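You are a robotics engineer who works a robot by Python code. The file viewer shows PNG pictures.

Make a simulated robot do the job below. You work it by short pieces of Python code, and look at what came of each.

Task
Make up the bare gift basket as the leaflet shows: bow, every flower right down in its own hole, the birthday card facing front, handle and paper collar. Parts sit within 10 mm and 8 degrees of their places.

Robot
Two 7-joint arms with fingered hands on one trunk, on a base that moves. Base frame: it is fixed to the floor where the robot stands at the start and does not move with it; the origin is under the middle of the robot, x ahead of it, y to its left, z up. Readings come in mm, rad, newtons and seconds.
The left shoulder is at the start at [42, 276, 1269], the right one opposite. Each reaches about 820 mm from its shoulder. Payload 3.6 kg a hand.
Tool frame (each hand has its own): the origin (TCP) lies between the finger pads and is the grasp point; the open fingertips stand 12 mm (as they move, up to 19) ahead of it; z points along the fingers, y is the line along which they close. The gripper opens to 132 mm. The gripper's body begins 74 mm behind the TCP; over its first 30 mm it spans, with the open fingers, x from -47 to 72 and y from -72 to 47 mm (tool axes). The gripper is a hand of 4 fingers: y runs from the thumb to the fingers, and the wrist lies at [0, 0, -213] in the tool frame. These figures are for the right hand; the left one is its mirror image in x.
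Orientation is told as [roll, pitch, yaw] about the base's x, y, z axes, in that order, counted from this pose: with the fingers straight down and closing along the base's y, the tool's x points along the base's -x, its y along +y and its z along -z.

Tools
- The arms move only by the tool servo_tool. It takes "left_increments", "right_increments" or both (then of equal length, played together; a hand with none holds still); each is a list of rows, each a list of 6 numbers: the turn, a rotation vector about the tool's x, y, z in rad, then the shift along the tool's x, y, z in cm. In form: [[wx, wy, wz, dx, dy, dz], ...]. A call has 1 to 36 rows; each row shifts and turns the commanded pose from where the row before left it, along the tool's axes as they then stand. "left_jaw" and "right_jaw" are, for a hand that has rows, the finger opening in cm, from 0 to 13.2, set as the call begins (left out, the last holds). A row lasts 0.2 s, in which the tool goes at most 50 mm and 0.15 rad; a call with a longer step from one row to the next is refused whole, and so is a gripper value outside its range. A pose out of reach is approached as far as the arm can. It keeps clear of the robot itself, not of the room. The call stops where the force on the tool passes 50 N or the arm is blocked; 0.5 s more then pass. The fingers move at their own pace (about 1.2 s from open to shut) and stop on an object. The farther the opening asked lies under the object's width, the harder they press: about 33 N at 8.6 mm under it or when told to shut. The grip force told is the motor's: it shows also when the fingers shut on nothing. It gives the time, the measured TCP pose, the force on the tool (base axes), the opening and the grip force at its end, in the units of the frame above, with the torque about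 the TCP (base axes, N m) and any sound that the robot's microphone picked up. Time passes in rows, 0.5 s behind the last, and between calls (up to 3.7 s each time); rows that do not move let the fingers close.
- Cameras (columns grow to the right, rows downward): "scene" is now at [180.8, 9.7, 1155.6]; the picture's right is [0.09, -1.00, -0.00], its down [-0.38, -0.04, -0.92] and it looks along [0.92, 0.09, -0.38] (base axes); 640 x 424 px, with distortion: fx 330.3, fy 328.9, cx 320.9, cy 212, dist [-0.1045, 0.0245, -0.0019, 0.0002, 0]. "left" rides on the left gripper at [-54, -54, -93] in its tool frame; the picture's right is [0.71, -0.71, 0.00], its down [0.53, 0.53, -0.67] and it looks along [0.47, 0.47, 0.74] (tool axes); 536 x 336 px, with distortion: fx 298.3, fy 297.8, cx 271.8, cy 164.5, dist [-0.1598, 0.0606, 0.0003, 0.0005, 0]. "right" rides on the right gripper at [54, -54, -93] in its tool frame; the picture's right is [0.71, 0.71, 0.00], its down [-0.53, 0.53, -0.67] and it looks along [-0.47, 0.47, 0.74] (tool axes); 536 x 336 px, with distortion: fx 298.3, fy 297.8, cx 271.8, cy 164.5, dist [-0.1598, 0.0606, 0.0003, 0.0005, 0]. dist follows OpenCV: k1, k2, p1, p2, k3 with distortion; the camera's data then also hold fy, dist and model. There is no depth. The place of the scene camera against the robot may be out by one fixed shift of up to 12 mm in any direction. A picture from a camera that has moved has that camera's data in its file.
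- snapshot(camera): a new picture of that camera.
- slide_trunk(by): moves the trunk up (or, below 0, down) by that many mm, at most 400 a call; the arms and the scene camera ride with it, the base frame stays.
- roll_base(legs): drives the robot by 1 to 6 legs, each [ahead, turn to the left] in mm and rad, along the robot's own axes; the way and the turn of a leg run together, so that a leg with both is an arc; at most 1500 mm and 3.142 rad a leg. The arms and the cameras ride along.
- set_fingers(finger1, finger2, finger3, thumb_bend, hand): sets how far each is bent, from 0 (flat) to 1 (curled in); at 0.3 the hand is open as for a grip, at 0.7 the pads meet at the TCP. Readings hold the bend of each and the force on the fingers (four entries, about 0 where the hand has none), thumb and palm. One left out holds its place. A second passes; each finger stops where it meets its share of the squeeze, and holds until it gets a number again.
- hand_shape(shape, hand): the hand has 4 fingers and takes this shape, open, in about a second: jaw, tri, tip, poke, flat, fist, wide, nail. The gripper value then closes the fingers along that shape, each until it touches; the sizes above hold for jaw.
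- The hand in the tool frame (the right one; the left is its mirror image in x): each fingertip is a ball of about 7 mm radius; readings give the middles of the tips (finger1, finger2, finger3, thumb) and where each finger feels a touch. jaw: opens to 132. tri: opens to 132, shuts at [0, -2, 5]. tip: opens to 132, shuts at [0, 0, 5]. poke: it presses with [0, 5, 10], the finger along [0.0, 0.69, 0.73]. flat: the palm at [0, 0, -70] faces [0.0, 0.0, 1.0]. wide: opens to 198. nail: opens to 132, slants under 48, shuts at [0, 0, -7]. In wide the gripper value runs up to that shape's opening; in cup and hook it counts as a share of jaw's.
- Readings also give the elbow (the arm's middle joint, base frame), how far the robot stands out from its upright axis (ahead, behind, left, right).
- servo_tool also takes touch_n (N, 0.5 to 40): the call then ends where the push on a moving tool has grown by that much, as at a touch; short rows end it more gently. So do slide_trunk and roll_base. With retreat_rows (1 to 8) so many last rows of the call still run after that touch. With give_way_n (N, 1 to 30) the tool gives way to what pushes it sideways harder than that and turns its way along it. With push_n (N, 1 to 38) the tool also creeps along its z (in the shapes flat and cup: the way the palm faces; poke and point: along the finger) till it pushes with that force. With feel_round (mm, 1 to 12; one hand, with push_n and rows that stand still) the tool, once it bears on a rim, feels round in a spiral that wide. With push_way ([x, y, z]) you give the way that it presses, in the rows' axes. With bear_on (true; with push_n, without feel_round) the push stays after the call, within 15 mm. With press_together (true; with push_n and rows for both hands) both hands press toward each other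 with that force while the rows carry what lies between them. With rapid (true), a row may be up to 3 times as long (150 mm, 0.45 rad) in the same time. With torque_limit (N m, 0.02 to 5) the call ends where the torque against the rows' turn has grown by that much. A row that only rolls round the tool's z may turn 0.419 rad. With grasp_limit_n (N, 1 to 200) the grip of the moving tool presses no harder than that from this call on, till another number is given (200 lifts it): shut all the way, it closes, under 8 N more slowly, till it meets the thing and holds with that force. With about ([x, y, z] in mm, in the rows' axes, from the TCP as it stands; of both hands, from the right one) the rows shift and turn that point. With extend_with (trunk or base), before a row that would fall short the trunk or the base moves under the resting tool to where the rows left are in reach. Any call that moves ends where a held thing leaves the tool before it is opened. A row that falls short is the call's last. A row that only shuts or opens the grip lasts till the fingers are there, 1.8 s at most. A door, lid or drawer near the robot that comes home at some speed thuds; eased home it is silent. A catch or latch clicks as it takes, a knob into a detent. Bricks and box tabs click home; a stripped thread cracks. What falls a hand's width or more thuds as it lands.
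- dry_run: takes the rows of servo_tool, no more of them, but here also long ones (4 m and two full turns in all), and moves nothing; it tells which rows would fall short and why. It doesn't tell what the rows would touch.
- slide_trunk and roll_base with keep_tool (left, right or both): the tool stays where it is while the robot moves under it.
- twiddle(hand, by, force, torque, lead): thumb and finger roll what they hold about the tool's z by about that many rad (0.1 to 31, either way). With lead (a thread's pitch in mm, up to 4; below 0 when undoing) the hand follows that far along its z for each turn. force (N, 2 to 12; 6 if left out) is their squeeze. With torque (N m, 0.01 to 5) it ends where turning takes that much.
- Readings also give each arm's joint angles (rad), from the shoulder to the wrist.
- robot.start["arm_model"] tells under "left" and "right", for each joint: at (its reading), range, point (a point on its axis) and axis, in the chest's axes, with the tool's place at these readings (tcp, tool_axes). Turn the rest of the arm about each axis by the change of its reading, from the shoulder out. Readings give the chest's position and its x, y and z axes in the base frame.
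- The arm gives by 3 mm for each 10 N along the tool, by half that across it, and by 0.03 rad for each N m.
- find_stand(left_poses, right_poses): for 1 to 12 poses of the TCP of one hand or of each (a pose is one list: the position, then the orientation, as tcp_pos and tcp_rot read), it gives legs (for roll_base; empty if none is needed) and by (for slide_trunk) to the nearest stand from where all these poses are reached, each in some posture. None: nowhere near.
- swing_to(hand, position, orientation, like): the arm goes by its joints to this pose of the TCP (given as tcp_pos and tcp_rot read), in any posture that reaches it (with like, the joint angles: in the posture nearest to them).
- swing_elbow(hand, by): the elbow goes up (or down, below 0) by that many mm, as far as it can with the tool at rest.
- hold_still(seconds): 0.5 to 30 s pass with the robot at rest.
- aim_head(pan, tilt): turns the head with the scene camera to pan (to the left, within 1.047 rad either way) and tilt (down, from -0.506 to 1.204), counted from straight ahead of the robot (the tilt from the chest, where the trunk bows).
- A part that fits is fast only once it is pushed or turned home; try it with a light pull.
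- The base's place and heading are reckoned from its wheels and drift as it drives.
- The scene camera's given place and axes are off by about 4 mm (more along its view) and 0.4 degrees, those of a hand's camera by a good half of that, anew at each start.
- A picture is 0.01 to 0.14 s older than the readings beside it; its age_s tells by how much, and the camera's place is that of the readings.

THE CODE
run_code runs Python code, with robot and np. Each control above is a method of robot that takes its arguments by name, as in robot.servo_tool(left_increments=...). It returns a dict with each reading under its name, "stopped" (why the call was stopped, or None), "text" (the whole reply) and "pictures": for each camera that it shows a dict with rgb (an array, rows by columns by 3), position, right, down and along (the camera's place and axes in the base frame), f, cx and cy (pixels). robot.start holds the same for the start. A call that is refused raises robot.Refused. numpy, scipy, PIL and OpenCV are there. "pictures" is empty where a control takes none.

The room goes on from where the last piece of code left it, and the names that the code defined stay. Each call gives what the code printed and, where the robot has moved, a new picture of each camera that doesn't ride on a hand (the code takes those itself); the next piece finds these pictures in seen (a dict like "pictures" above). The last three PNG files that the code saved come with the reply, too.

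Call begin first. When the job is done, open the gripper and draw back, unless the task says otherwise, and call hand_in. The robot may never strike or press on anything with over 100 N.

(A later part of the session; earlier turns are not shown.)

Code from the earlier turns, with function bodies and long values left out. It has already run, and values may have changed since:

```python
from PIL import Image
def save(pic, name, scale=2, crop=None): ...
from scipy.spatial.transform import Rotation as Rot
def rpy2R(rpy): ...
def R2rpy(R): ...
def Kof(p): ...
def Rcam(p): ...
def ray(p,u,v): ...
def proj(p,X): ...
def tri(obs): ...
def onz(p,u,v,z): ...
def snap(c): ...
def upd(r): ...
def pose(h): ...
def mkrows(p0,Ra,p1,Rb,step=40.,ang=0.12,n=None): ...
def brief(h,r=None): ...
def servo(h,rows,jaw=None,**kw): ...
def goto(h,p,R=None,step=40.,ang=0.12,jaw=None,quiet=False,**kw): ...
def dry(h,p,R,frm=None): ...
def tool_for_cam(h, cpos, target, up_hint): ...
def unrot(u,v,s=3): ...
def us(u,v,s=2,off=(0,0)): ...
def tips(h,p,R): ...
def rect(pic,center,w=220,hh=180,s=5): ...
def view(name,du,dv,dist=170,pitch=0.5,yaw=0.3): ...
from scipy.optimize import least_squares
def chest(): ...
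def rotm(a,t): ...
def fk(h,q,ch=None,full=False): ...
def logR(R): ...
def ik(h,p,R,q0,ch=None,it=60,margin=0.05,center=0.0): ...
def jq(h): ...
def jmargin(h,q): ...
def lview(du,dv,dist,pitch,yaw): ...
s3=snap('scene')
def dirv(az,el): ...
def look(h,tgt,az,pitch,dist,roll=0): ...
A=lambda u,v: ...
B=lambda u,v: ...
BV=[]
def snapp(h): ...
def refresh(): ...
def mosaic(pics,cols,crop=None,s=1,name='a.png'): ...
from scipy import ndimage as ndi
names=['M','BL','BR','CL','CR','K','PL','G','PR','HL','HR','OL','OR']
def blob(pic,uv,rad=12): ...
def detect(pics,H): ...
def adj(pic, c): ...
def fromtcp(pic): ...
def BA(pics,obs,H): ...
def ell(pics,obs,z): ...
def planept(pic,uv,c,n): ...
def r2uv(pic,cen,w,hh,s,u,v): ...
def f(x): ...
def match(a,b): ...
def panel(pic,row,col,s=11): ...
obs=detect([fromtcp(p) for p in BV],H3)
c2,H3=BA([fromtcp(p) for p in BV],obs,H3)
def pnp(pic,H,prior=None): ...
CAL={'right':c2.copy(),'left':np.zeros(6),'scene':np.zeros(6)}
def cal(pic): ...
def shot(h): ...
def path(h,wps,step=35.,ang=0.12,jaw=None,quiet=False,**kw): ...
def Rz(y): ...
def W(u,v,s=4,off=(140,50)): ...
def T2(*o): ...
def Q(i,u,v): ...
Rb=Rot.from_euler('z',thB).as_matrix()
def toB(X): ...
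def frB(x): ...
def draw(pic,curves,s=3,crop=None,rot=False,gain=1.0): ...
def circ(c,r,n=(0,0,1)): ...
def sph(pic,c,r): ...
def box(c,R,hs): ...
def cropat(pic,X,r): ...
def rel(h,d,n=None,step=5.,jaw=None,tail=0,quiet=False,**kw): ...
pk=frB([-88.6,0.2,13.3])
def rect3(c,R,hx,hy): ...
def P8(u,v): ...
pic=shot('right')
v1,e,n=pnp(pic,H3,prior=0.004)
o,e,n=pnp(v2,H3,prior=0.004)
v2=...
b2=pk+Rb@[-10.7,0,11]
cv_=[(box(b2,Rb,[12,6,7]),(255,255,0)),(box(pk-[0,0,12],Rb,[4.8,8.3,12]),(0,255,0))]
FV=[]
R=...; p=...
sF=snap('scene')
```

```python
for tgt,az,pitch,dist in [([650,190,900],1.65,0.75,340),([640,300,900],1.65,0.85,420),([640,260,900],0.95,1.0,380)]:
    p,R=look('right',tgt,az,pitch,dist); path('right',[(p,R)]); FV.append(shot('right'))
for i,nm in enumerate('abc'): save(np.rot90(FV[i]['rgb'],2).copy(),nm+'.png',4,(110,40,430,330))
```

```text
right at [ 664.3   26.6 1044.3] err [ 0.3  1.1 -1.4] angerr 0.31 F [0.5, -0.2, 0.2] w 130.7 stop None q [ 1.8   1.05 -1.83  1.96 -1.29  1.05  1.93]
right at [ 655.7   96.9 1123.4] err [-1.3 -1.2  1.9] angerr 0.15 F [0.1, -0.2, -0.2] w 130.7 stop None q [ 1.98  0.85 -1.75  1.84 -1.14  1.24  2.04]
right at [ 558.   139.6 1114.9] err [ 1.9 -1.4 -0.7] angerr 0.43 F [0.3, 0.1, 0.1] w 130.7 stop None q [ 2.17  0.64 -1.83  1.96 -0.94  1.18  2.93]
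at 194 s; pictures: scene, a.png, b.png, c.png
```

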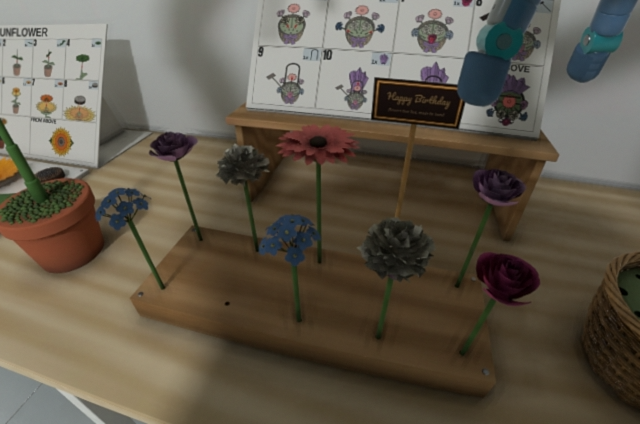

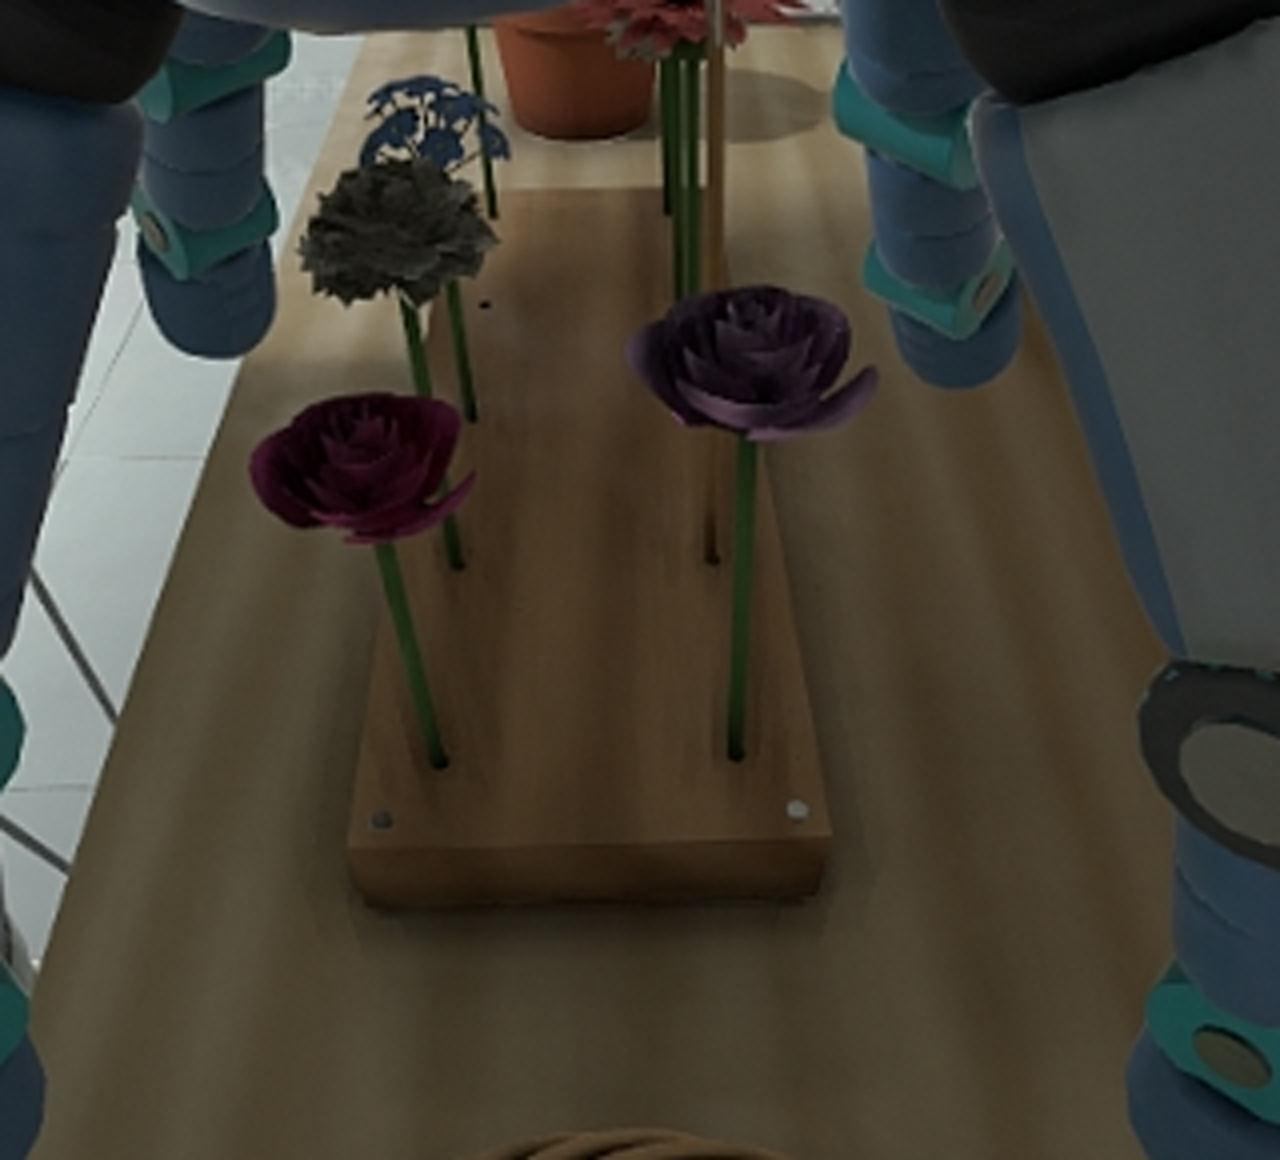

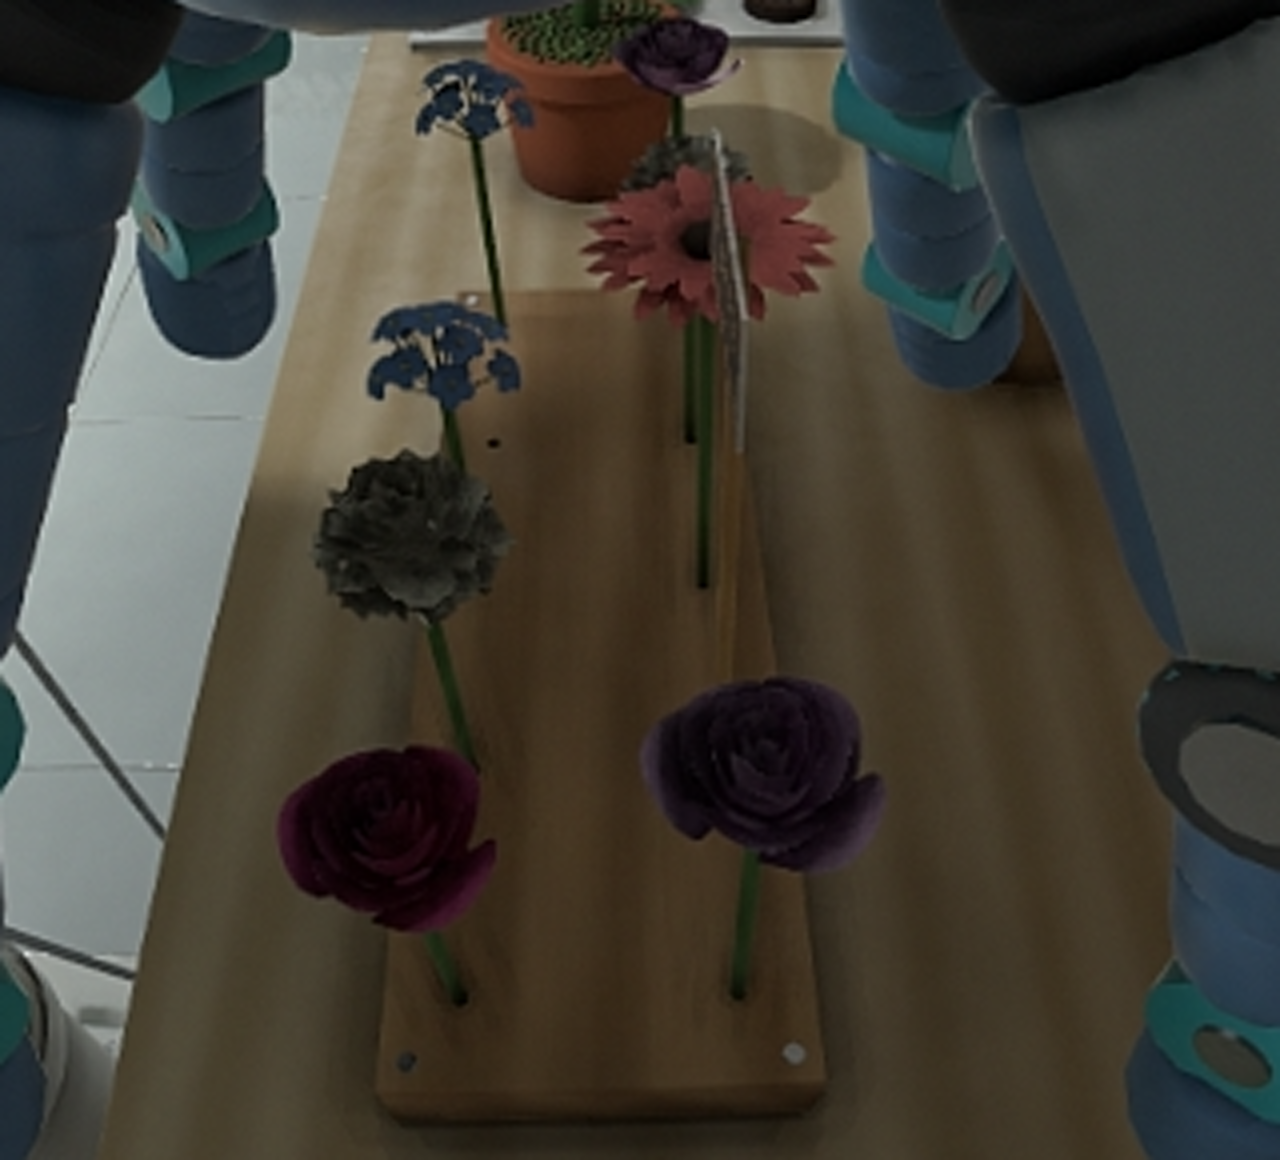

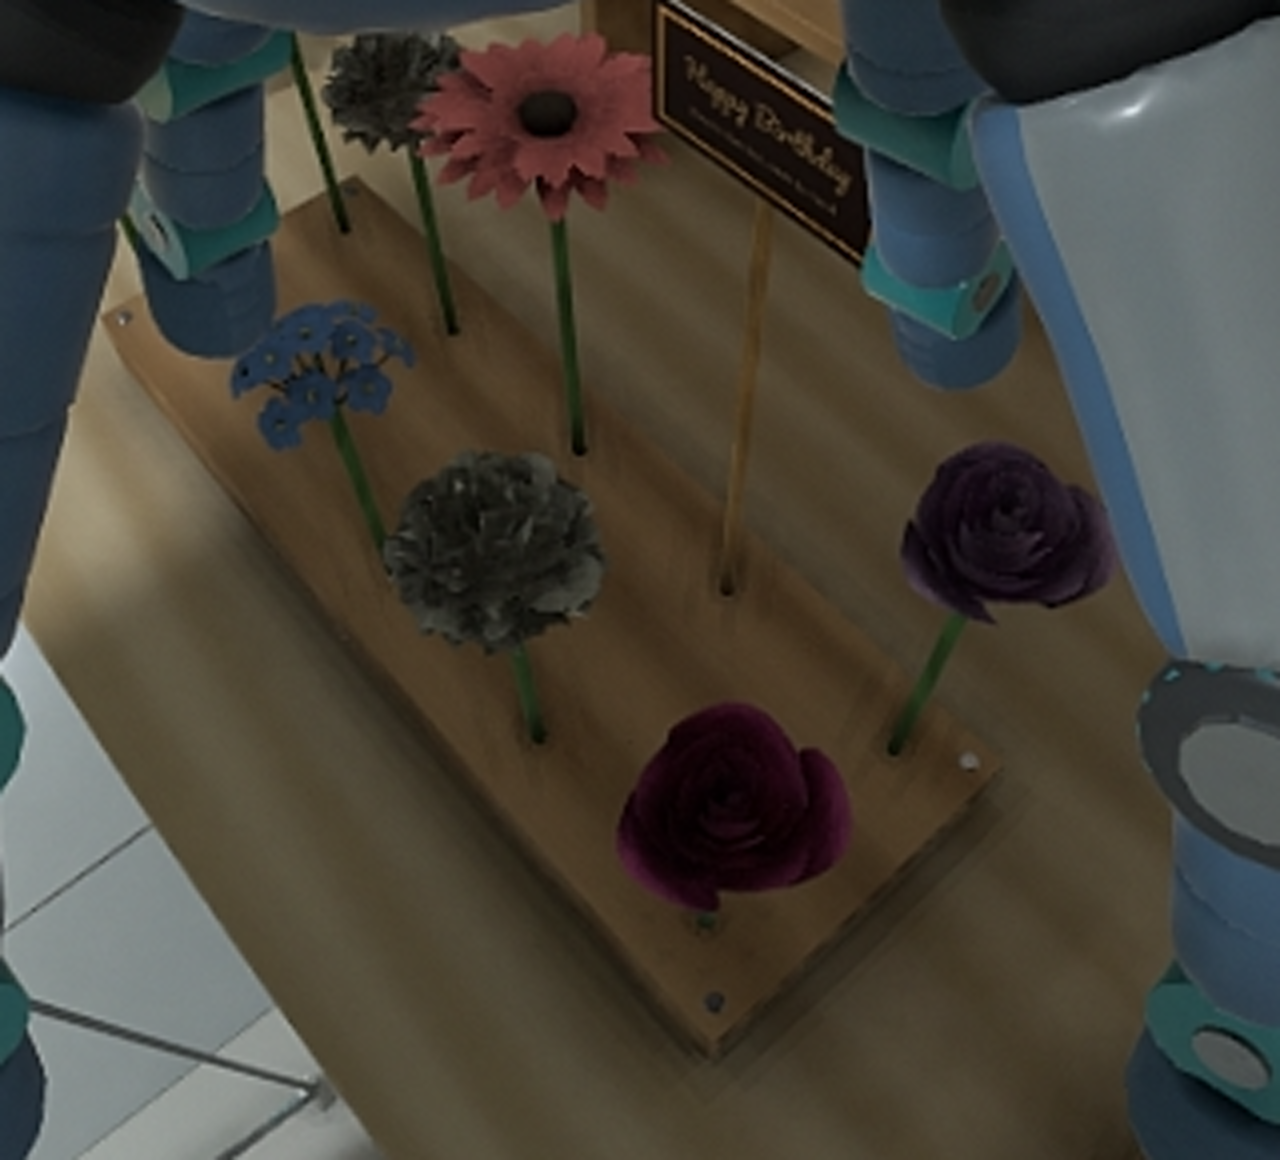

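```python
def F(i,u,v): return (FV[i],*W(u,v,4,(110,40)))
pts={'scrFR':([F(0,381,820),F(1,406,1060),F(2,714,1001)],(1215,929)),
'scrBR':([F(0,797,810),F(1,794,1052),F(2,969,762)],(1185,696)),
'scrFL':([F(1,472,300),F(2,124,318)],(350,735)),
'empty':([F(0,485,304),F(1,493,443)],(567,757)),
'fM':([F(0,440,763),F(1,460,997)],(1157,883)),
'fP1':([F(0,736,755),F(1,738,993),F(2,895,749)],(1144,712)),
'fK':([F(0,712,560),F(2,727,590)],None),
'fC1':([F(0,458,566),F(2,539,738)],(947,843)),
'fB1':([F(0,471,418)],(747,799)),
'fG':([F(1,703,584),F(2,579,449)],(798,653)),
'fC2':([F(1,691,439),F(2,452,330)],(642,625)),
'fP2':([F(0,668,212),F(2,345,230)],(500,597)),
'fB2':([F(0,493,216)],(406,718)),
'hG':([F(1,703,240),F(2,547,113)],(795,352))}
PT={}
for k,(o,s_) in pts.items():
    if len(o)>1: PT[k],e=tri(o); print(k,PT[k].round(1),e)
def Sg(u,v): return us(u,v,2.5)
# scene views of holes
upd(robot.aim_head(pan=-0.75,tilt=0.6)); s4=snap('scene')
def hobs(pic,Hh,shift):
    out=[]
    for n in Hh:
        b=blob(pic,proj(pic,Hh[n]+shift)[0],rad=7)
        if b is not None: out.append((n,b[0]))
    return out
sh=np.array([0.4,-7.6,-15])
o3=hobs(s3,H3,sh); o4=hobs(s4,H3,sh); print(len(o3),len(o4))
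SO=[(s3,H3[n],uv) for n,uv in o3]+[(s4,H3[n],uv) for n,uv in o4]+[(sF,PT[k],np.array(Sg(*pts[k][1]))) for k in PT if pts[k][1]]
SO+=[(s3,PT['scrFR'],np.array(us(542,718))),(s3,PT['fM'],np.array(us(491,708))),(s3,PT['fC1'],np.array(us(322,781))),(s3,PT['fG'],np.array(us(137,698))),(s3,PT['fK'],np.array(us(299,643))),(s3,np.array([571.7,-301.3,805.6]),np.array(us(1102,538)))]
def adjS(pic,c):
    o=adj(pic,np.r_[c[:3],c[6:9]]); o['position']=o['position']+chest()[1]@c[3:6]; return o
s=least_squares(lambda c: np.concatenate([proj(adjS(p,c),X)[0]-uv for p,X,uv in SO]+[c[:3]/0.007*0.7,c[3:6]/7*0.7,c[6:9]/4*0.7]),np.zeros(9),x_scale=[.01]*3+[1]*6)
print(s.x,np.sqrt((s.fun**2).mean())); print(s.fun[:-9].reshape(-1,2).round(1).tolist()); cS=s.x
```

```text
scrFR [589.9 127.  839.1] [1.2, 1.4, 0.9]
scrBR [711.  138.2 839.5] [1.0, 1.3, 0.8]
scrFL [553.8 501.  846.3] [1.2, 1.2]
empty [577.9 409.3 835.7] [0.3, 0.3]
fM [601.9 152.9 831.1] [0.2, 0.2]
fP1 [693.1 157.1 839.5] [0.9, 1.0, 0.7]
fK [685.3 241.  839.5] [0.6, 0.6]
fC1 [595.8 232.5 838.9] [0.4, 0.4]
fG [676.3 324.4 844.4] [0.2, 0.2]
fC2 [668.8 409.8 843.2] [0.5, 0.5]
fP2 [660.8 493.8 842. ] [0.1, 0.1]
hG [ 667.8  322.  1011.8] [0.2, 0.2]
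8 8
[ 0.009  0.006  0.006  5.217  6.696  5.564  1.117 -0.656 -3.857] 1.55353943532968
[[0.5, -0.2], [0.4, -0.2], [0.2, 0.1], [0.2, -0.1], [-0.2, 0.3], [-0.1, 0.2], [-0.0, 0.1], [0.0, -0.1], [-0.3, -0.2], [-0.8, -0.2], [-0.6, 0.3], [-0.7, -0.0], [-0.8, 0.9], [-0.9, 0.7], [-1.0, 0.5], [-1.1, 0.1], [1.5, -1.4], [0.4, -1.0], [0.3, -1.2], [-5.8, 2.8], [-4.7, 3.3], [0.8, -0.3], [1.3, -0.7], [1.7, -1.6], [0.4, -1.1], [0.4, 0.5], [1.8, -3.1], [0.7, -1.8], [-0.5, 6.6], [2.9, -1.2], [1.4, -1.5], [1.8, -0.3], [-0.2, 0.2]]
at 196 s; pictures: scene
```

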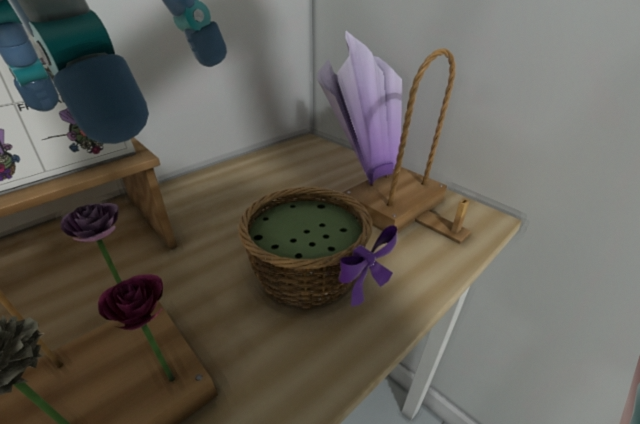

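```python
from scipy.sparse import lil_matrix
def fproj(pos,Rc,pic,X):
    Xc=(X-pos)@Rc; x=Xc[:,0]/Xc[:,2]; y=Xc[:,1]/Xc[:,2]; k1,k2,p1,p2,k3=pic['dist']; r2=x*x+y*y; g=1+k1*r2+k2*r2*r2+k3*r2**3
    return np.c_[pic['f']*(x*g+2*p1*x*y+p2*(r2+2*x*x))+pic['cx'],pic['fy']*(y*g+p1*(r2+2*y*y)+2*p2*x*y)+pic['cy']]
def base_of(raw):
    # mean of the two independent pose readings
    if 'tcp' not in raw: return raw
    a=fromtcp(raw); o=dict(raw); o['position']=0.65*a['position']+0.35*np.array(raw['position'])
    Ra=Rcam(a); Rr=Ra@Rot.from_rotvec(0.35*logR(Ra.T@Rcam(raw))).as_matrix(); o['right'],o['down'],o['along']=Rr.T; return o
VIEWS=[]  # (raw, {name:(uv,sigma)})
for i,raw in enumerate(BV): VIEWS.append((raw,{n:(uv,0.3) for j,n,uv,_ in obs if j==i}))
for i,w in enumerate(FV): VIEWS.append((w['raw'],{k:(np.array(o[1:]),0.6) for k,(oo,_) in pts.items() for o in oo if o[0] is w}))
VIEWS.append((sF,{k:(np.array(Sg(*v[1])),0.6) for k,v in pts.items() if v[1]}))
d={n:(uv,0.3) for n,uv in o3}; d.update({k:(np.array(us(*a)),0.6) for k,a in dict(scrFR=(542,718),fM=(491,708),fC1=(322,781),fG=(137,698),fK=(299,643)).items()}); VIEWS.append((s3,d))
VIEWS.append((s4,{n:(uv,0.3) for n,uv in o4}))
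PT['fB1']=np.array([587,322,838.]); PT['fB2']=np.array([570,490,838.])
X0=dict(H3); X0.update(PT)
FLAT=[k for k in X0 if k[0]=='f' or k=='empty']
def bigBA(VIEWS,X0):
    keys=list(X0); nv=len(VIEWS); bases=[base_of(v[0]) for v in VIEWS]; Rs=[Rcam(b) for b in bases]; cR=chest()[1]
    dat=[(np.array([keys.index(k) for k in v[1]]),np.array([a[0] for a in v[1].values()]),np.array([a[1] for a in v[1].values()])) for v in VIEWS]
    fl=[keys.index(k) for k in FLAT]
    def f(x):
        C={'right':x[:6],'left':x[6:12],'scene':x[12:18]}; sh=x[18:21]; D=x[21:21+6*nv].reshape(-1,6); X=x[21+6*nv:].reshape(-1,3); out=[]
        for b,Rc,d,(ix,uv,sg) in zip(bases,Rs,D,dat):
            h=b.get('hand','scene'); c=C[h]+d
            pos=b['position']+Rc@c[3:]+(cR@sh if h=='scene' else 0)
            out.append(((fproj(pos,Rc@Rot.from_rotvec(c[:3]).as_matrix(),b,X[ix])-uv)/sg[:,None]).ravel())
        out+=[(D/[.002,.002,.002,.8,.8,.8]).ravel(),x[:18]/([.005]*3+[3,3,4]+[.005]*3+[3,3,4]+[.007]*3+[3,3,5]),sh/7,(X[fl,2]-X[fl,2].mean())/0.5]
        return np.concatenate(out)
    x0=np.r_[CAL['right'],CAL['left'],np.zeros(9),np.zeros(6*nv),np.array([X0[k] for k in keys]).ravel()]
    s=least_squares(f,x0,x_scale='jac',loss='soft_l1',f_scale=2,max_nfev=25)
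    x=s.x; print('rms',np.sqrt((s.fun**2).mean()),'\nR',x[:6],'\nL',x[6:12],'\nS',x[12:21]); D=x[21:21+6*nv].reshape(-1,6); print(np.c_[D[:,:3]*1000,D[:,3:]].round(1))
    return x[:6],x[6:12],x[12:21],dict(zip(keys,x[21+6*nv:].reshape(-1,3)))
cR_,cL_,cS_,X1=bigBA(VIEWS,X0)
for k,v in X1.items(): print(k,v.round(1))
```

```text
rms 0.2793380614040595 
R [ 0.     0.001  0.006 -2.688  0.382 -3.94 ] 
L [-0.  0.  0.  0.  0.  0.] 
S [ 0.002  0.002 -0.004 -1.384 -1.069 -1.406  3.878  3.054  7.06 ]
[[ 1.1 -0.4 -0.4 -0.2 -0.2  0.2]
 [ 0.5  0.2  0.5  0.2 -0.2  0.4]
 [-0.2 -0.1 -0.3 -0.2  0.  -0.3]
 [-0.3 -0.5 -0.3 -0.2  0.2  0.2]
 [-0.4  0.2 -0.3  0.1  0.2 -0.2]
 [-0.  -0.2  1.2 -0.  -0.1 -0. ]
 [ 0.3  0.2  1.1  0.2  0.1 -0.2]
 [ 0.1  0.4  0.2 -0.2 -0.2  0.2]
 [-0.7 -0.3 -0.6 -0.2  0.5  0.2]
 [ 0.4  0.4 -0.   0.1 -0.7 -0.2]
 [-0.9 -0.1 -0.4 -0.   0.4  0. ]
 [-0.4 -0.3  0.5  0.1  0.2 -0.2]
 [-0.5  0.2  0.1  0.1  0.2 -0.1]
 [ 1.2  0.1 -0.3 -0.1 -0.5 -0.1]
 [-0.4  0.4 -0.1  0.4 -0.  -0.1]
 [-0.   0.1  0.8 -0.1 -0.1 -0.1]
 [-0.1  1.1  0.1  0.2  0.1  0. ]
 [ 0.3 -1.1 -1.2 -0.2 -0.1  0. ]]
M [624.9 -66.9 879.2]
BL [638.2 -27.  879.3]
BR [ 645.5 -103.6  879.2]
CL [646.2 -52.9 879.2]
CR [648.5 -76.6 879.2]
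K [669.8 -12.6 879.3]
PL [666.5 -37.8 879.3]
G [671.7 -62.4 879.2]
PR [671.2 -87.6 879.2]
HL [698.8  -4.2 879.3]
HR [ 709.3 -114.5  879.2]
OL [729.8 -32.6 879.3]
OR [734.3 -80.7 879.2]
scrFR [589.  126.8 837. ]
scrBR [710.4 138.3 837.3]
scrFL [552.2 505.4 837.3]
empty [578.9 402.3 837. ]
fM [603.  148.9 836.9]
fP1 [692.7 157.3 837. ]
fK [684.2 241.8 836.9]
fC1 [594.5 233.1 836.8]
fG [676.5 326.9 837. ]
fC2 [668.1 411.6 836.8]
fP2 [659.8 496.2 836.9]
hG [ 668.2  325.3 1006.3]
fB1 [586.5 317.8 837. ]
fB2 [570.5 487.  836.9]
at 196 s; pictures: none, as the robot has not moved
```

```python
CAL['right']=cR_; CS=cS_
H={n:X1[n] for n in names}; G0=H['G'].copy(); v=H['BL']-H['BR']; thB=np.arctan2(-v[0],v[1]); Rb=Rot.from_euler('z',thB).as_matrix()
HB={n:Rb.T@(H[n]-G0) for n in names}; print(thB,{n:v.round(1).tolist() for n,v in HB.items()})
def cal(raw):
    h=raw.get('hand','scene')
    if h!='scene': return adj(base_of(raw),CAL[h])
    o=adj(raw,CS[:6]); o['position']=o['position']+chest()[1]@CS[6:]; return o
def unit(v): v=np.array(v,float); return v/np.linalg.norm(v)
def feat(pic,kind):
    im=np.asarray(pic['rgb']).astype(float)+3
    if kind=='green': return (im[...,1]-0.6*im[...,0]-0.4*im[...,2])/im.sum(-1)*3
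    if kind=='wood': return (im[...,0]-im[...,2])/im.sum(-1)*3
def stem_obs(pic,a,b,kind='green',half=9,n=30,dia=4.5,thr=0.12):
    f=feat(pic,kind); X=a+np.linspace(0,1,n)[:,None]*(b-a); uv=proj(pic,X); t=np.gradient(uv,axis=0); t/=np.linalg.norm(t,axis=1)[:,None]; nr=np.c_[-t[:,1],t[:,0]]
    out=[]; s=np.arange(-half*4,half*4+1)/4
    for i in range(n):
        w=dia*pic['f']/((X[i]-pic['position'])@pic['along'])
        if not(half<uv[i,0]<f.shape[1]-half and half<uv[i,1]<f.shape[0]-half): continue
        pr=np.mean([ndi.map_coordinates(f,[uv[i,1]+s*nr[i,1]+k*t[i,1],uv[i,0]+s*nr[i,0]+k*t[i,0]],order=1) for k in (-1,0,1)],0)
        sm=ndi.uniform_filter1d(pr,max(3,int(w*3))); j=np.argmax(sm-0.004*np.abs(s)); bg=np.percentile(pr,30)
        if sm[j]-bg<thr: continue
        lab,_=ndi.label(pr>(sm[j]+bg)/2)
        if lab[j]==0: continue
        m=lab==lab[j]
        if m[0] or m[-1] or m.sum()/4>w*1.5+1.5 or m.sum()/4<w*0.5: continue
        out.append(uv[i]+s[m].mean()*nr[i])
    return np.array(out).reshape(-1,2)
def fitline(pics,a,b,kind='green',half=9,its=2,fixa=False,verbose=True):
    a=np.array(a,float); b=np.array(b,float)
    for it in range(its):
        d=unit(b-a); e1=unit(np.cross(d,[1,0.3,0.1])); e2=np.cross(d,e1); rays=[]; cnt=[]
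        for p in pics:
            o=stem_obs(p,a,b,kind,half); cnt.append(len(o)); rays+=[ray(p,*uv) for uv in o]
        O_=np.array([r[0] for r in rays]); D_=np.array([r[1] for r in rays])
        def f(x):
            A=a+x[0]*e1+x[1]*e2; B=b+x[2]*e1+x[3]*e2; nn=np.cross(D_,unit(B-A)); nn/=np.linalg.norm(nn,axis=1)[:,None]
            return np.r_[((O_-A)*nn).sum(1),x[:2]*(3 if fixa else 0.03),x[2:]*0.03]
        s=least_squares(f,np.zeros(4),loss='soft_l1',f_scale=0.4); x=s.x; a=a+x[0]*e1+x[1]*e2; b=b+x[2]*e1+x[3]*e2
    if verbose: print('  n',cnt,'rms',np.sqrt(np.mean(s.fun[:-4]**2)).round(2))
    return a,b
FV=[dict(cal(w['raw']),raw=w['raw']) for w in FV]; sFc=cal(sF); s3c=cal(s3)
FL={}
for k,L_ in dict(M=85,P1=115,C1=95,B1=90,G=140,C2=95,P2=115,B2=90).items():
    a=X1['f'+k]; b=a+[0,0,L_]
    if k=='G': b=a+unit(X1['hG']-a)*L_
    a,b=fitline(FV+[sFc,s3c],a+[0,0,0],b,fixa=True,its=3); FL[k]=(a,unit(b-a)); print(k,a.round(1),unit(b-a))
HD=dict(M=(100,122,26),P1=(125,147,26),C1=(105,135,26),B1=(98,122,24),G=(157,170,38),C2=(105,135,26),P2=(125,147,26),B2=(98,122,24))
def flcv(k):
    a,d=FL[k]; l0,l1,r=HD[k]; return [(np.array([a,a+d*l1]),(255,255,0)),(circ(a+d*l0,6,d),(255,0,0)),(circ(a+d*(l0+l1)/2,r,d),(0,255,255)),(circ(a+d*l1,6,d),(255,255,255))]
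cv_=sum([flcv(k) for k in FL],[])
Image.fromarray(draw(sFc,cv_,3.5,(80,100,560,380),gain=1.4)).save('a.png')
Image.fromarray(draw(FV[0],cv_,4,(150,60,400,310),gain=1.6,rot=True)).save('b.png')
```

```text
0.09513552417495824 {'M': [-47.0, 0.0, -0.0], 'BL': [-30.0, 38.5, 0.1], 'BR': [-30.0, -38.5, -0.1], 'CL': [-24.5, 12.0, 0.0], 'CR': [-24.4, -11.9, -0.0], 'K': [2.8, 49.8, 0.1], 'PL': [-2.9, 25.0, 0.0], 'G': [0.0, 0.0, 0.0], 'PR': [-2.9, -25.0, -0.0], 'HL': [32.5, 55.4, 0.1], 'HR': [32.5, -55.4, -0.0], 'OL': [60.7, 24.2, 0.1], 'OR': [60.6, -24.1, -0.1]}
  n [30, 20, 6, 30, 30] rms 0.79
M [602.8 149.1 836.9] [-0.046 -0.     0.999]
  n [30, 26, 27, 30, 21] rms 0.95
P1 [692.2 157.5 837. ] [-0.039 -0.     0.999]
  n [14, 23, 23, 30, 30] rms 0.22
C1 [594.8 233.5 836.8] [-0.04  -0.003  0.999]
  n [20, 7, 23, 30, 16] rms 0.19
B1 [586.4 317.7 837. ] [-0.036 -0.002  0.999]
  n [15, 20, 28, 29, 25] rms 1.55
G [676.8 327.  837. ] [-0.066 -0.017  0.998]
  n [14, 2, 30, 30, 0] rms 1.01
C2 [668.6 411.5 836.8] [-0.061 -0.025  0.998]
  n [10, 6, 26, 30, 0] rms 2.38
P2 [660.5 496.5 836.9] [-0.043 -0.011  0.999]
  n [25, 29, 10, 30, 0] rms 0.67
B2 [570.4 486.8 836.9] [-0.037 -0.005  0.999]
at 196 s; pictures: a.png, b.png
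```

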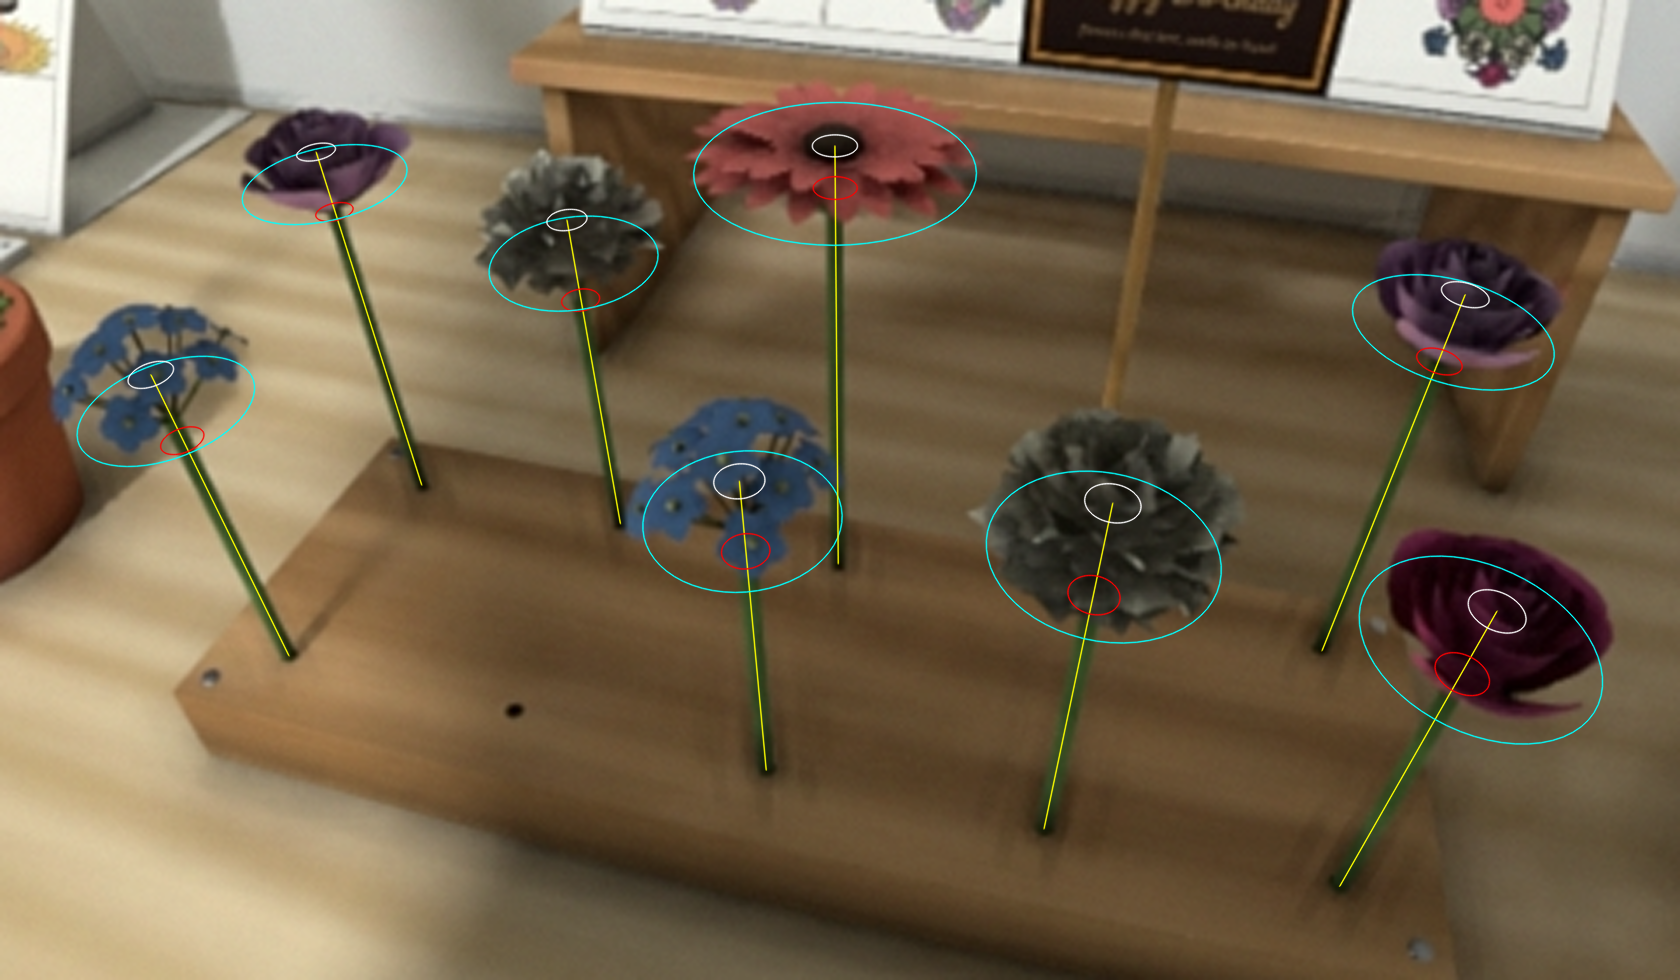

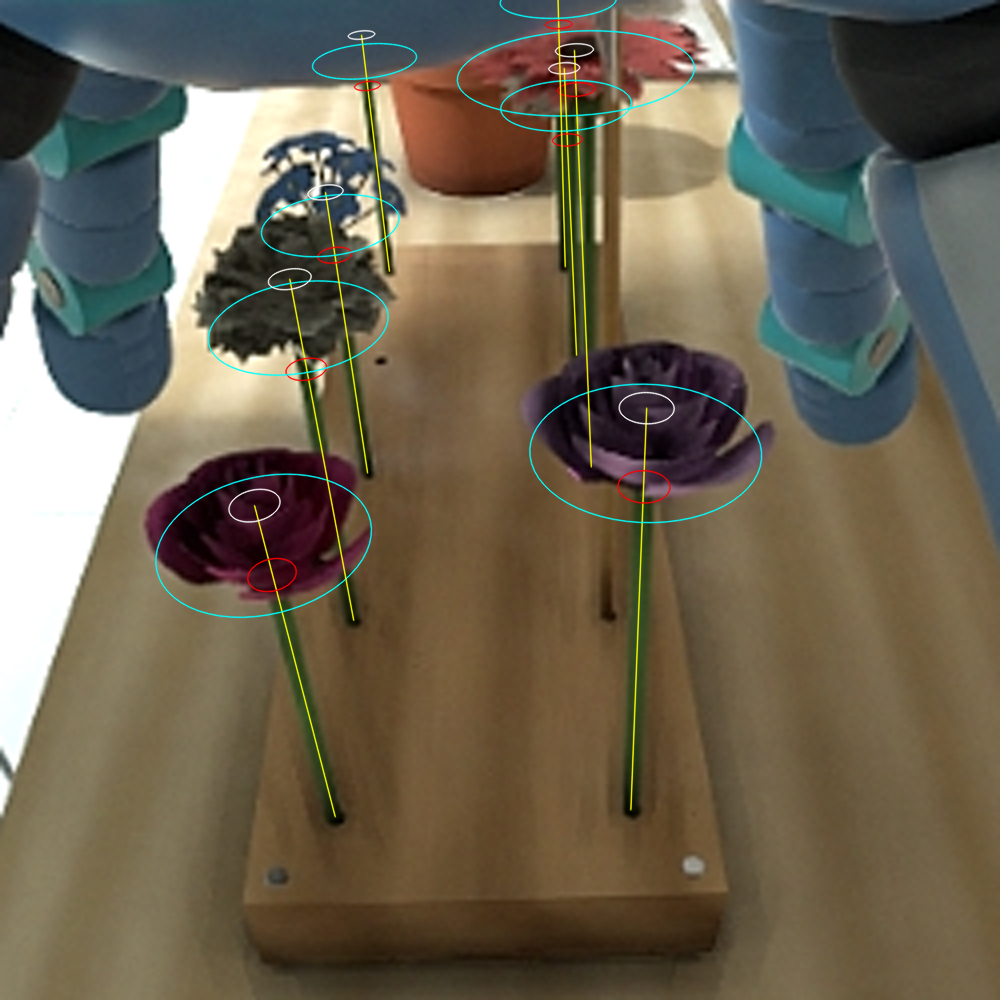

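```python
CARD={}
for k,o in dict(TL=[(sFc,*Sg(937,190)),(s3c,*us(3,273)),F(1,716,130)],TR=[(sFc,*Sg(1173,211)),(s3c,*us(228,236)),F(1,745,320)],BR=[(sFc,*Sg(1147,318)),(s3c,*us(253,319)),F(1,740,452)],BL=[(sFc,*Sg(928,296)),(s3c,*us(51,364)),F(2,652,135)]).items():
    CARD[k],e=tri(o); print(k,CARD[k].round(1),e)
from scipy.optimize import fsolve
def finger2d(r,z):
    L=(40,29,21); b=np.array([35,-75.])
    def P(x):
        a=[x[0],x[0]-x[1],x[0]-1.6*x[1]]; return b+np.cumsum([[0,0]]+[[l*np.sin(t),l*np.cos(t)] for l,t in zip(L,a)],0)
    s=least_squares(lambda x:P(x)[-1]-[r,z],[0.3,0.5],bounds=([-1,0],[2,2])); return P(s.x)
from functools import lru_cache
@lru_cache(None)
def handpts(h,rs,zs=(5,5,5,5)):
    m=1 if h=='right' else -1; out=[]
    for (ux,uy),r,z in zip([(m,0),(0,1),(-m,0),(0,-1)],rs,zs):
        J=finger2d(r,z)
        for i in range(3):
            for t in np.linspace(0,1,6)[1:]:
                a=J[i]+t*(J[i+1]-J[i]); out.append([ux*a[0],uy*a[0],a[1],8.5])
        out.append([ux*33,uy*33,-82,13])
    for z,r in [(-100,30),(-120,36),(-140,32),(-165,40),(-213,52)]: out.append([0,0,z,r])
    for a in np.arange(8)*np.pi/4: out.append([27*np.cos(a),27*np.sin(a),-88,16])
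    out+=[[m*62,-62,-104,20],[m*45,-45,-106,8],[m*35,-35,-106,8]]
    return np.array(out,float)
def handw(h,p,R,rs,zs=(5,5,5,5)):
    P=handpts(h,tuple(rs),tuple(zs)).copy(); P[:,:3]=P[:,:3]@R.T+p; return P
def line(a,b,r,step=5): n=int(np.linalg.norm(np.array(b)-a)/step)+2; return np.c_[np.linspace(a,b,n),np.full(n,r)]
HD=dict(M=(103,118,128,25),P=(128,144,153,26),C=(112,135,152,28),B=(102,121,135,26),G=(158,166,173,39))
def flower_pts(kind,a,d):
    # a: the point of the stem that is level with the stand's top
    l0,l1,l2,r=HD[kind]; out=[line(a,a+d*l0,2.5)]
    if kind=='G': rings=[(l1,r-6,6),(l1,20,7),(l1,8,8)]
    elif kind=='C': rings=[(l1,r-12,12),(l2-14,6,14),(l0+8,1,8)]
    elif kind=='B': rings=[(l1,r-8,8),(l2-9,10,9),(l0+8,3,7)]
    else: rings=[(l1,r-8,8),(l2-9,9,9),(l0+9,7,9)]
    for l,rr,s in rings: c=circ(a+d*l,rr,d)[::3]; out.append(np.c_[c,np.full(len(c),s)])
    return np.vstack(out)
FL['G']=(X1['fG'],unit([-0.047,-0.007,1])); FL['C2']=(X1['fC2'],unit([-0.045,-0.012,1]))
OBS={k:flower_pts(k[0],*FL[k]) for k in FL}
kc=np.mean(list(CARD.values()),0)
OBS['K']=np.vstack([line(X1['fK'],kc,2.5)]+[line(CARD['TL']+t*(CARD['BL']-CARD['TL']),CARD['TR']+t*(CARD['BR']-CARD['TR']),1.5) for t in np.linspace(0,1,8)])
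c=circ(frB([5,0,18]),81); OBS['rim']=np.c_[c,np.full(len(c),7)]
OBS['bow']=np.vstack([line(frB([-105,-42,30]),frB([-105,42,30]),12),line(frB([-90,0,24]),frB([-108,0,24]),8)])
OBS['handle']=np.vstack([line([690,-255,835],[685,-257,1040],6),line([701,-366,835],[696,-366,1040],6),line([685,-257,1040],[688,-312,1090],8),line([696,-366,1040],[688,-312,1090],8)])
OBS['collar']=np.vstack([line([760,-280,840],[833,-205,1030],15),line([760,-300,840],[870,-297,1095],15),line([760,-330,840],[823,-405,1005],15)])
def clear(P,skip=()):
    res={}
    for k,O_ in OBS.items():
        if k in skip: continue
        res[k]=float((np.linalg.norm(P[:,None,:3]-O_[None,:,:3],axis=2)-P[:,None,3]-O_[None,:,3]).min())
    k=min(res,key=res.get); return round(res[k],1),k
def axR(d,yaw):
    # tool z = -d, by the least tilt from the vertical pose with this yaw
    v=np.cross([0,0,1.],d); s=np.linalg.norm(v)
    T=np.eye(3) if s<1e-9 else Rot.from_rotvec(v/s*np.arctan2(s,d[2])).as_matrix(); return T@Rz(yaw)
a,d=FL['G']
for yaw in (0.09,0.5,0.87,1.3,2.44,4.0):
    R=axR(d,yaw); p=a+d*(166+2)
    print(yaw,clear(handw('right',p,R,(55,)*4),['G']),ik('right',p,R,jq('right')-[0,0,0,0,0,0,yaw]),ik('right',p+[0,0,100],R,jq('right')-[0,0,0,0,0,0,yaw])[1].round(1))
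p,R=pose('right'); upd(robot.aim_head(pan=-0.3,tilt=-0.1)); pic=shot('scene'); P=handw('right',p,R,(73,)*4)
Image.fromarray(draw(pic,[(sph(pic,x[:3],x[3]),(255,0,0)) for x in P],2)).save('a.png')
```

```text
TL [ 668.8  277.4 1070.6] [0.7, 1.3, 1.9]
TR [ 675.3  205.  1070.4] [0.3, 1.7, 1.9]
BR [ 676.9  205.1 1034.8] [0.4, 0.5, 0.9]
BL [ 668.2  276.1 1033.6] [1.4, 0.8, 2.1]
0.09 (-7.4, 'K') (array([ 1.901,  0.009, -1.869,  1.011, -1.031,  1.123,  2.78 ]), np.float64(0.0007520789567375721), np.float64(1.9969457487362243e-06)) 0.0
0.5 (10.4, 'K') (array([ 1.901,  0.009, -1.869,  1.011, -1.031,  1.123,  2.37 ]), np.float64(0.0007517948589755953), np.float64(1.996251859305055e-06)) 0.0
0.87 (12.8, 'K') (array([ 1.901,  0.009, -1.869,  1.011, -1.031,  1.123,  2.   ]), np.float64(0.0007517124778349313), np.float64(1.996055687958598e-06)) 0.0
1.3 (5.8, 'K') (array([ 1.901,  0.009, -1.869,  1.011, -1.031,  1.123,  1.57 ]), np.float64(0.0007518388597433494), np.float64(1.9963753029449204e-06)) 0.0
2.44 (12.8, 'K') (array([ 1.901,  0.009, -1.869,  1.011, -1.031,  1.123,  0.43 ]), np.float64(0.0007530391206544895), np.float64(1.9993456403579778e-06)) 0.0
4.0 (12.8, 'K') (array([ 1.901,  0.009, -1.869,  1.01 , -1.031,  1.123, -1.13 ]), np.float64(0.0007543357202480833), np.float64(2.0025227405020074e-06)) 0.0
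at 198 s; pictures: scene, a.png
```

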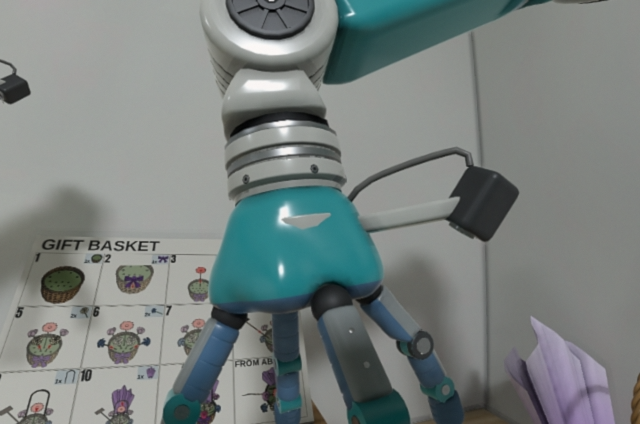

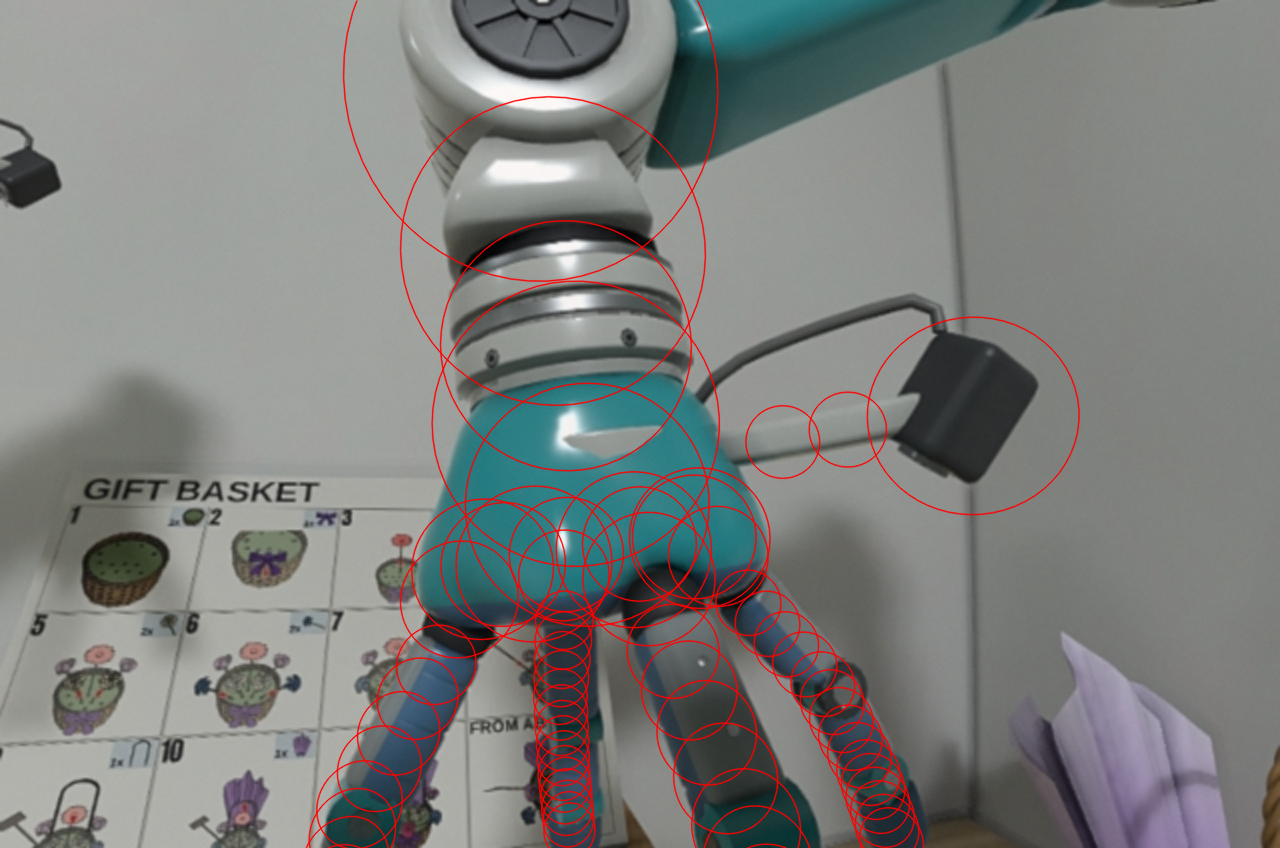

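```python
class Abort(Exception): pass
def must(r):
    if r['stopped'] or 'out of reach' in r['text']: raise Abort(str(r['stopped'])+' '+' '.join(l for l in r['text'].split('\n') if 'reach' in l))
    return r
must(path('right',[([600,20,1140],Rz(0.87))]))
upd(robot.aim_head(pan=0.25,tilt=0.5))
LV=[]
for tgt,az,pitch,dist in [([630,430,850],2.5,1.1,380),([640,400,850],3.7,1.1,380),([630,380,860],4.8,0.95,380),([620,400,860],5.6,0.9,340)]:
    p,R=look('left',tgt,az,pitch,dist); c=clear(handw('left',p,R,(73,)*4)); print(p.round(),c)
    assert c[0]>20
    must(path('left',[(p,R)])); LV.append(shot('left'))
kk=['scrFL','empty','fB1','fB2','fC2','fP2','fG','fC1','fK','scrFR','scrBR']
mosaic([draw(w,[(X1[k],(255,0,0)) for k in kk],2.6,(120,10,420,300),gain=1.2) for w in LV],2,None,1,'a.png')
```

```text
right at [ 597.4   20.9 1139.6] err [-2.6  0.9 -0.4] angerr 0.29 F [0.2, -0.4, 0.3] w 130.7 stop None q [ 2.05  1.15 -1.77  2.17 -1.14  1.25  2.06]
[ 726.  357. 1079.] (42.6, 'G')
left at [ 726.   358.3 1079.6] err [-0.3  1.7  0.9] angerr 0.33 F [0.5, -0.6, 0.7] w 131.8 stop None q [ 1.69  0.88 -1.58  1.69 -1.44  1.1  -0.38]
[ 743.  463. 1079.] (62.9, 'P2')
left at [ 742.5  461.  1076.7] err [-0.8 -2.2 -2. ] angerr 0.16 F [-0.7, 0.3, 0.0] w 131.8 stop None q [ 1.75  0.94 -1.72  1.64 -1.54  1.25  0.73]
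[ 618.  533. 1068.] (59.5, 'P2')
left at [ 618.   533.8 1068.4] err [0.3 0.4 0.4] angerr 0.16 F [0.4, 0.4, 0.1] w 131.8 stop None q [ 1.78  1.27 -1.81  1.98 -1.4   1.3   1.76]
[ 513.  489. 1029.] (41.0, 'B2')
left at [ 514.6  489.1 1029.1] err [1.9 0.3 0.4] angerr 0.22 F [0.0, 0.0, 0.3] w 131.8 stop None q [ 1.75  1.34 -1.88  2.37 -1.51  1.16  2.87]
at 213 s; pictures: scene, a.png
```

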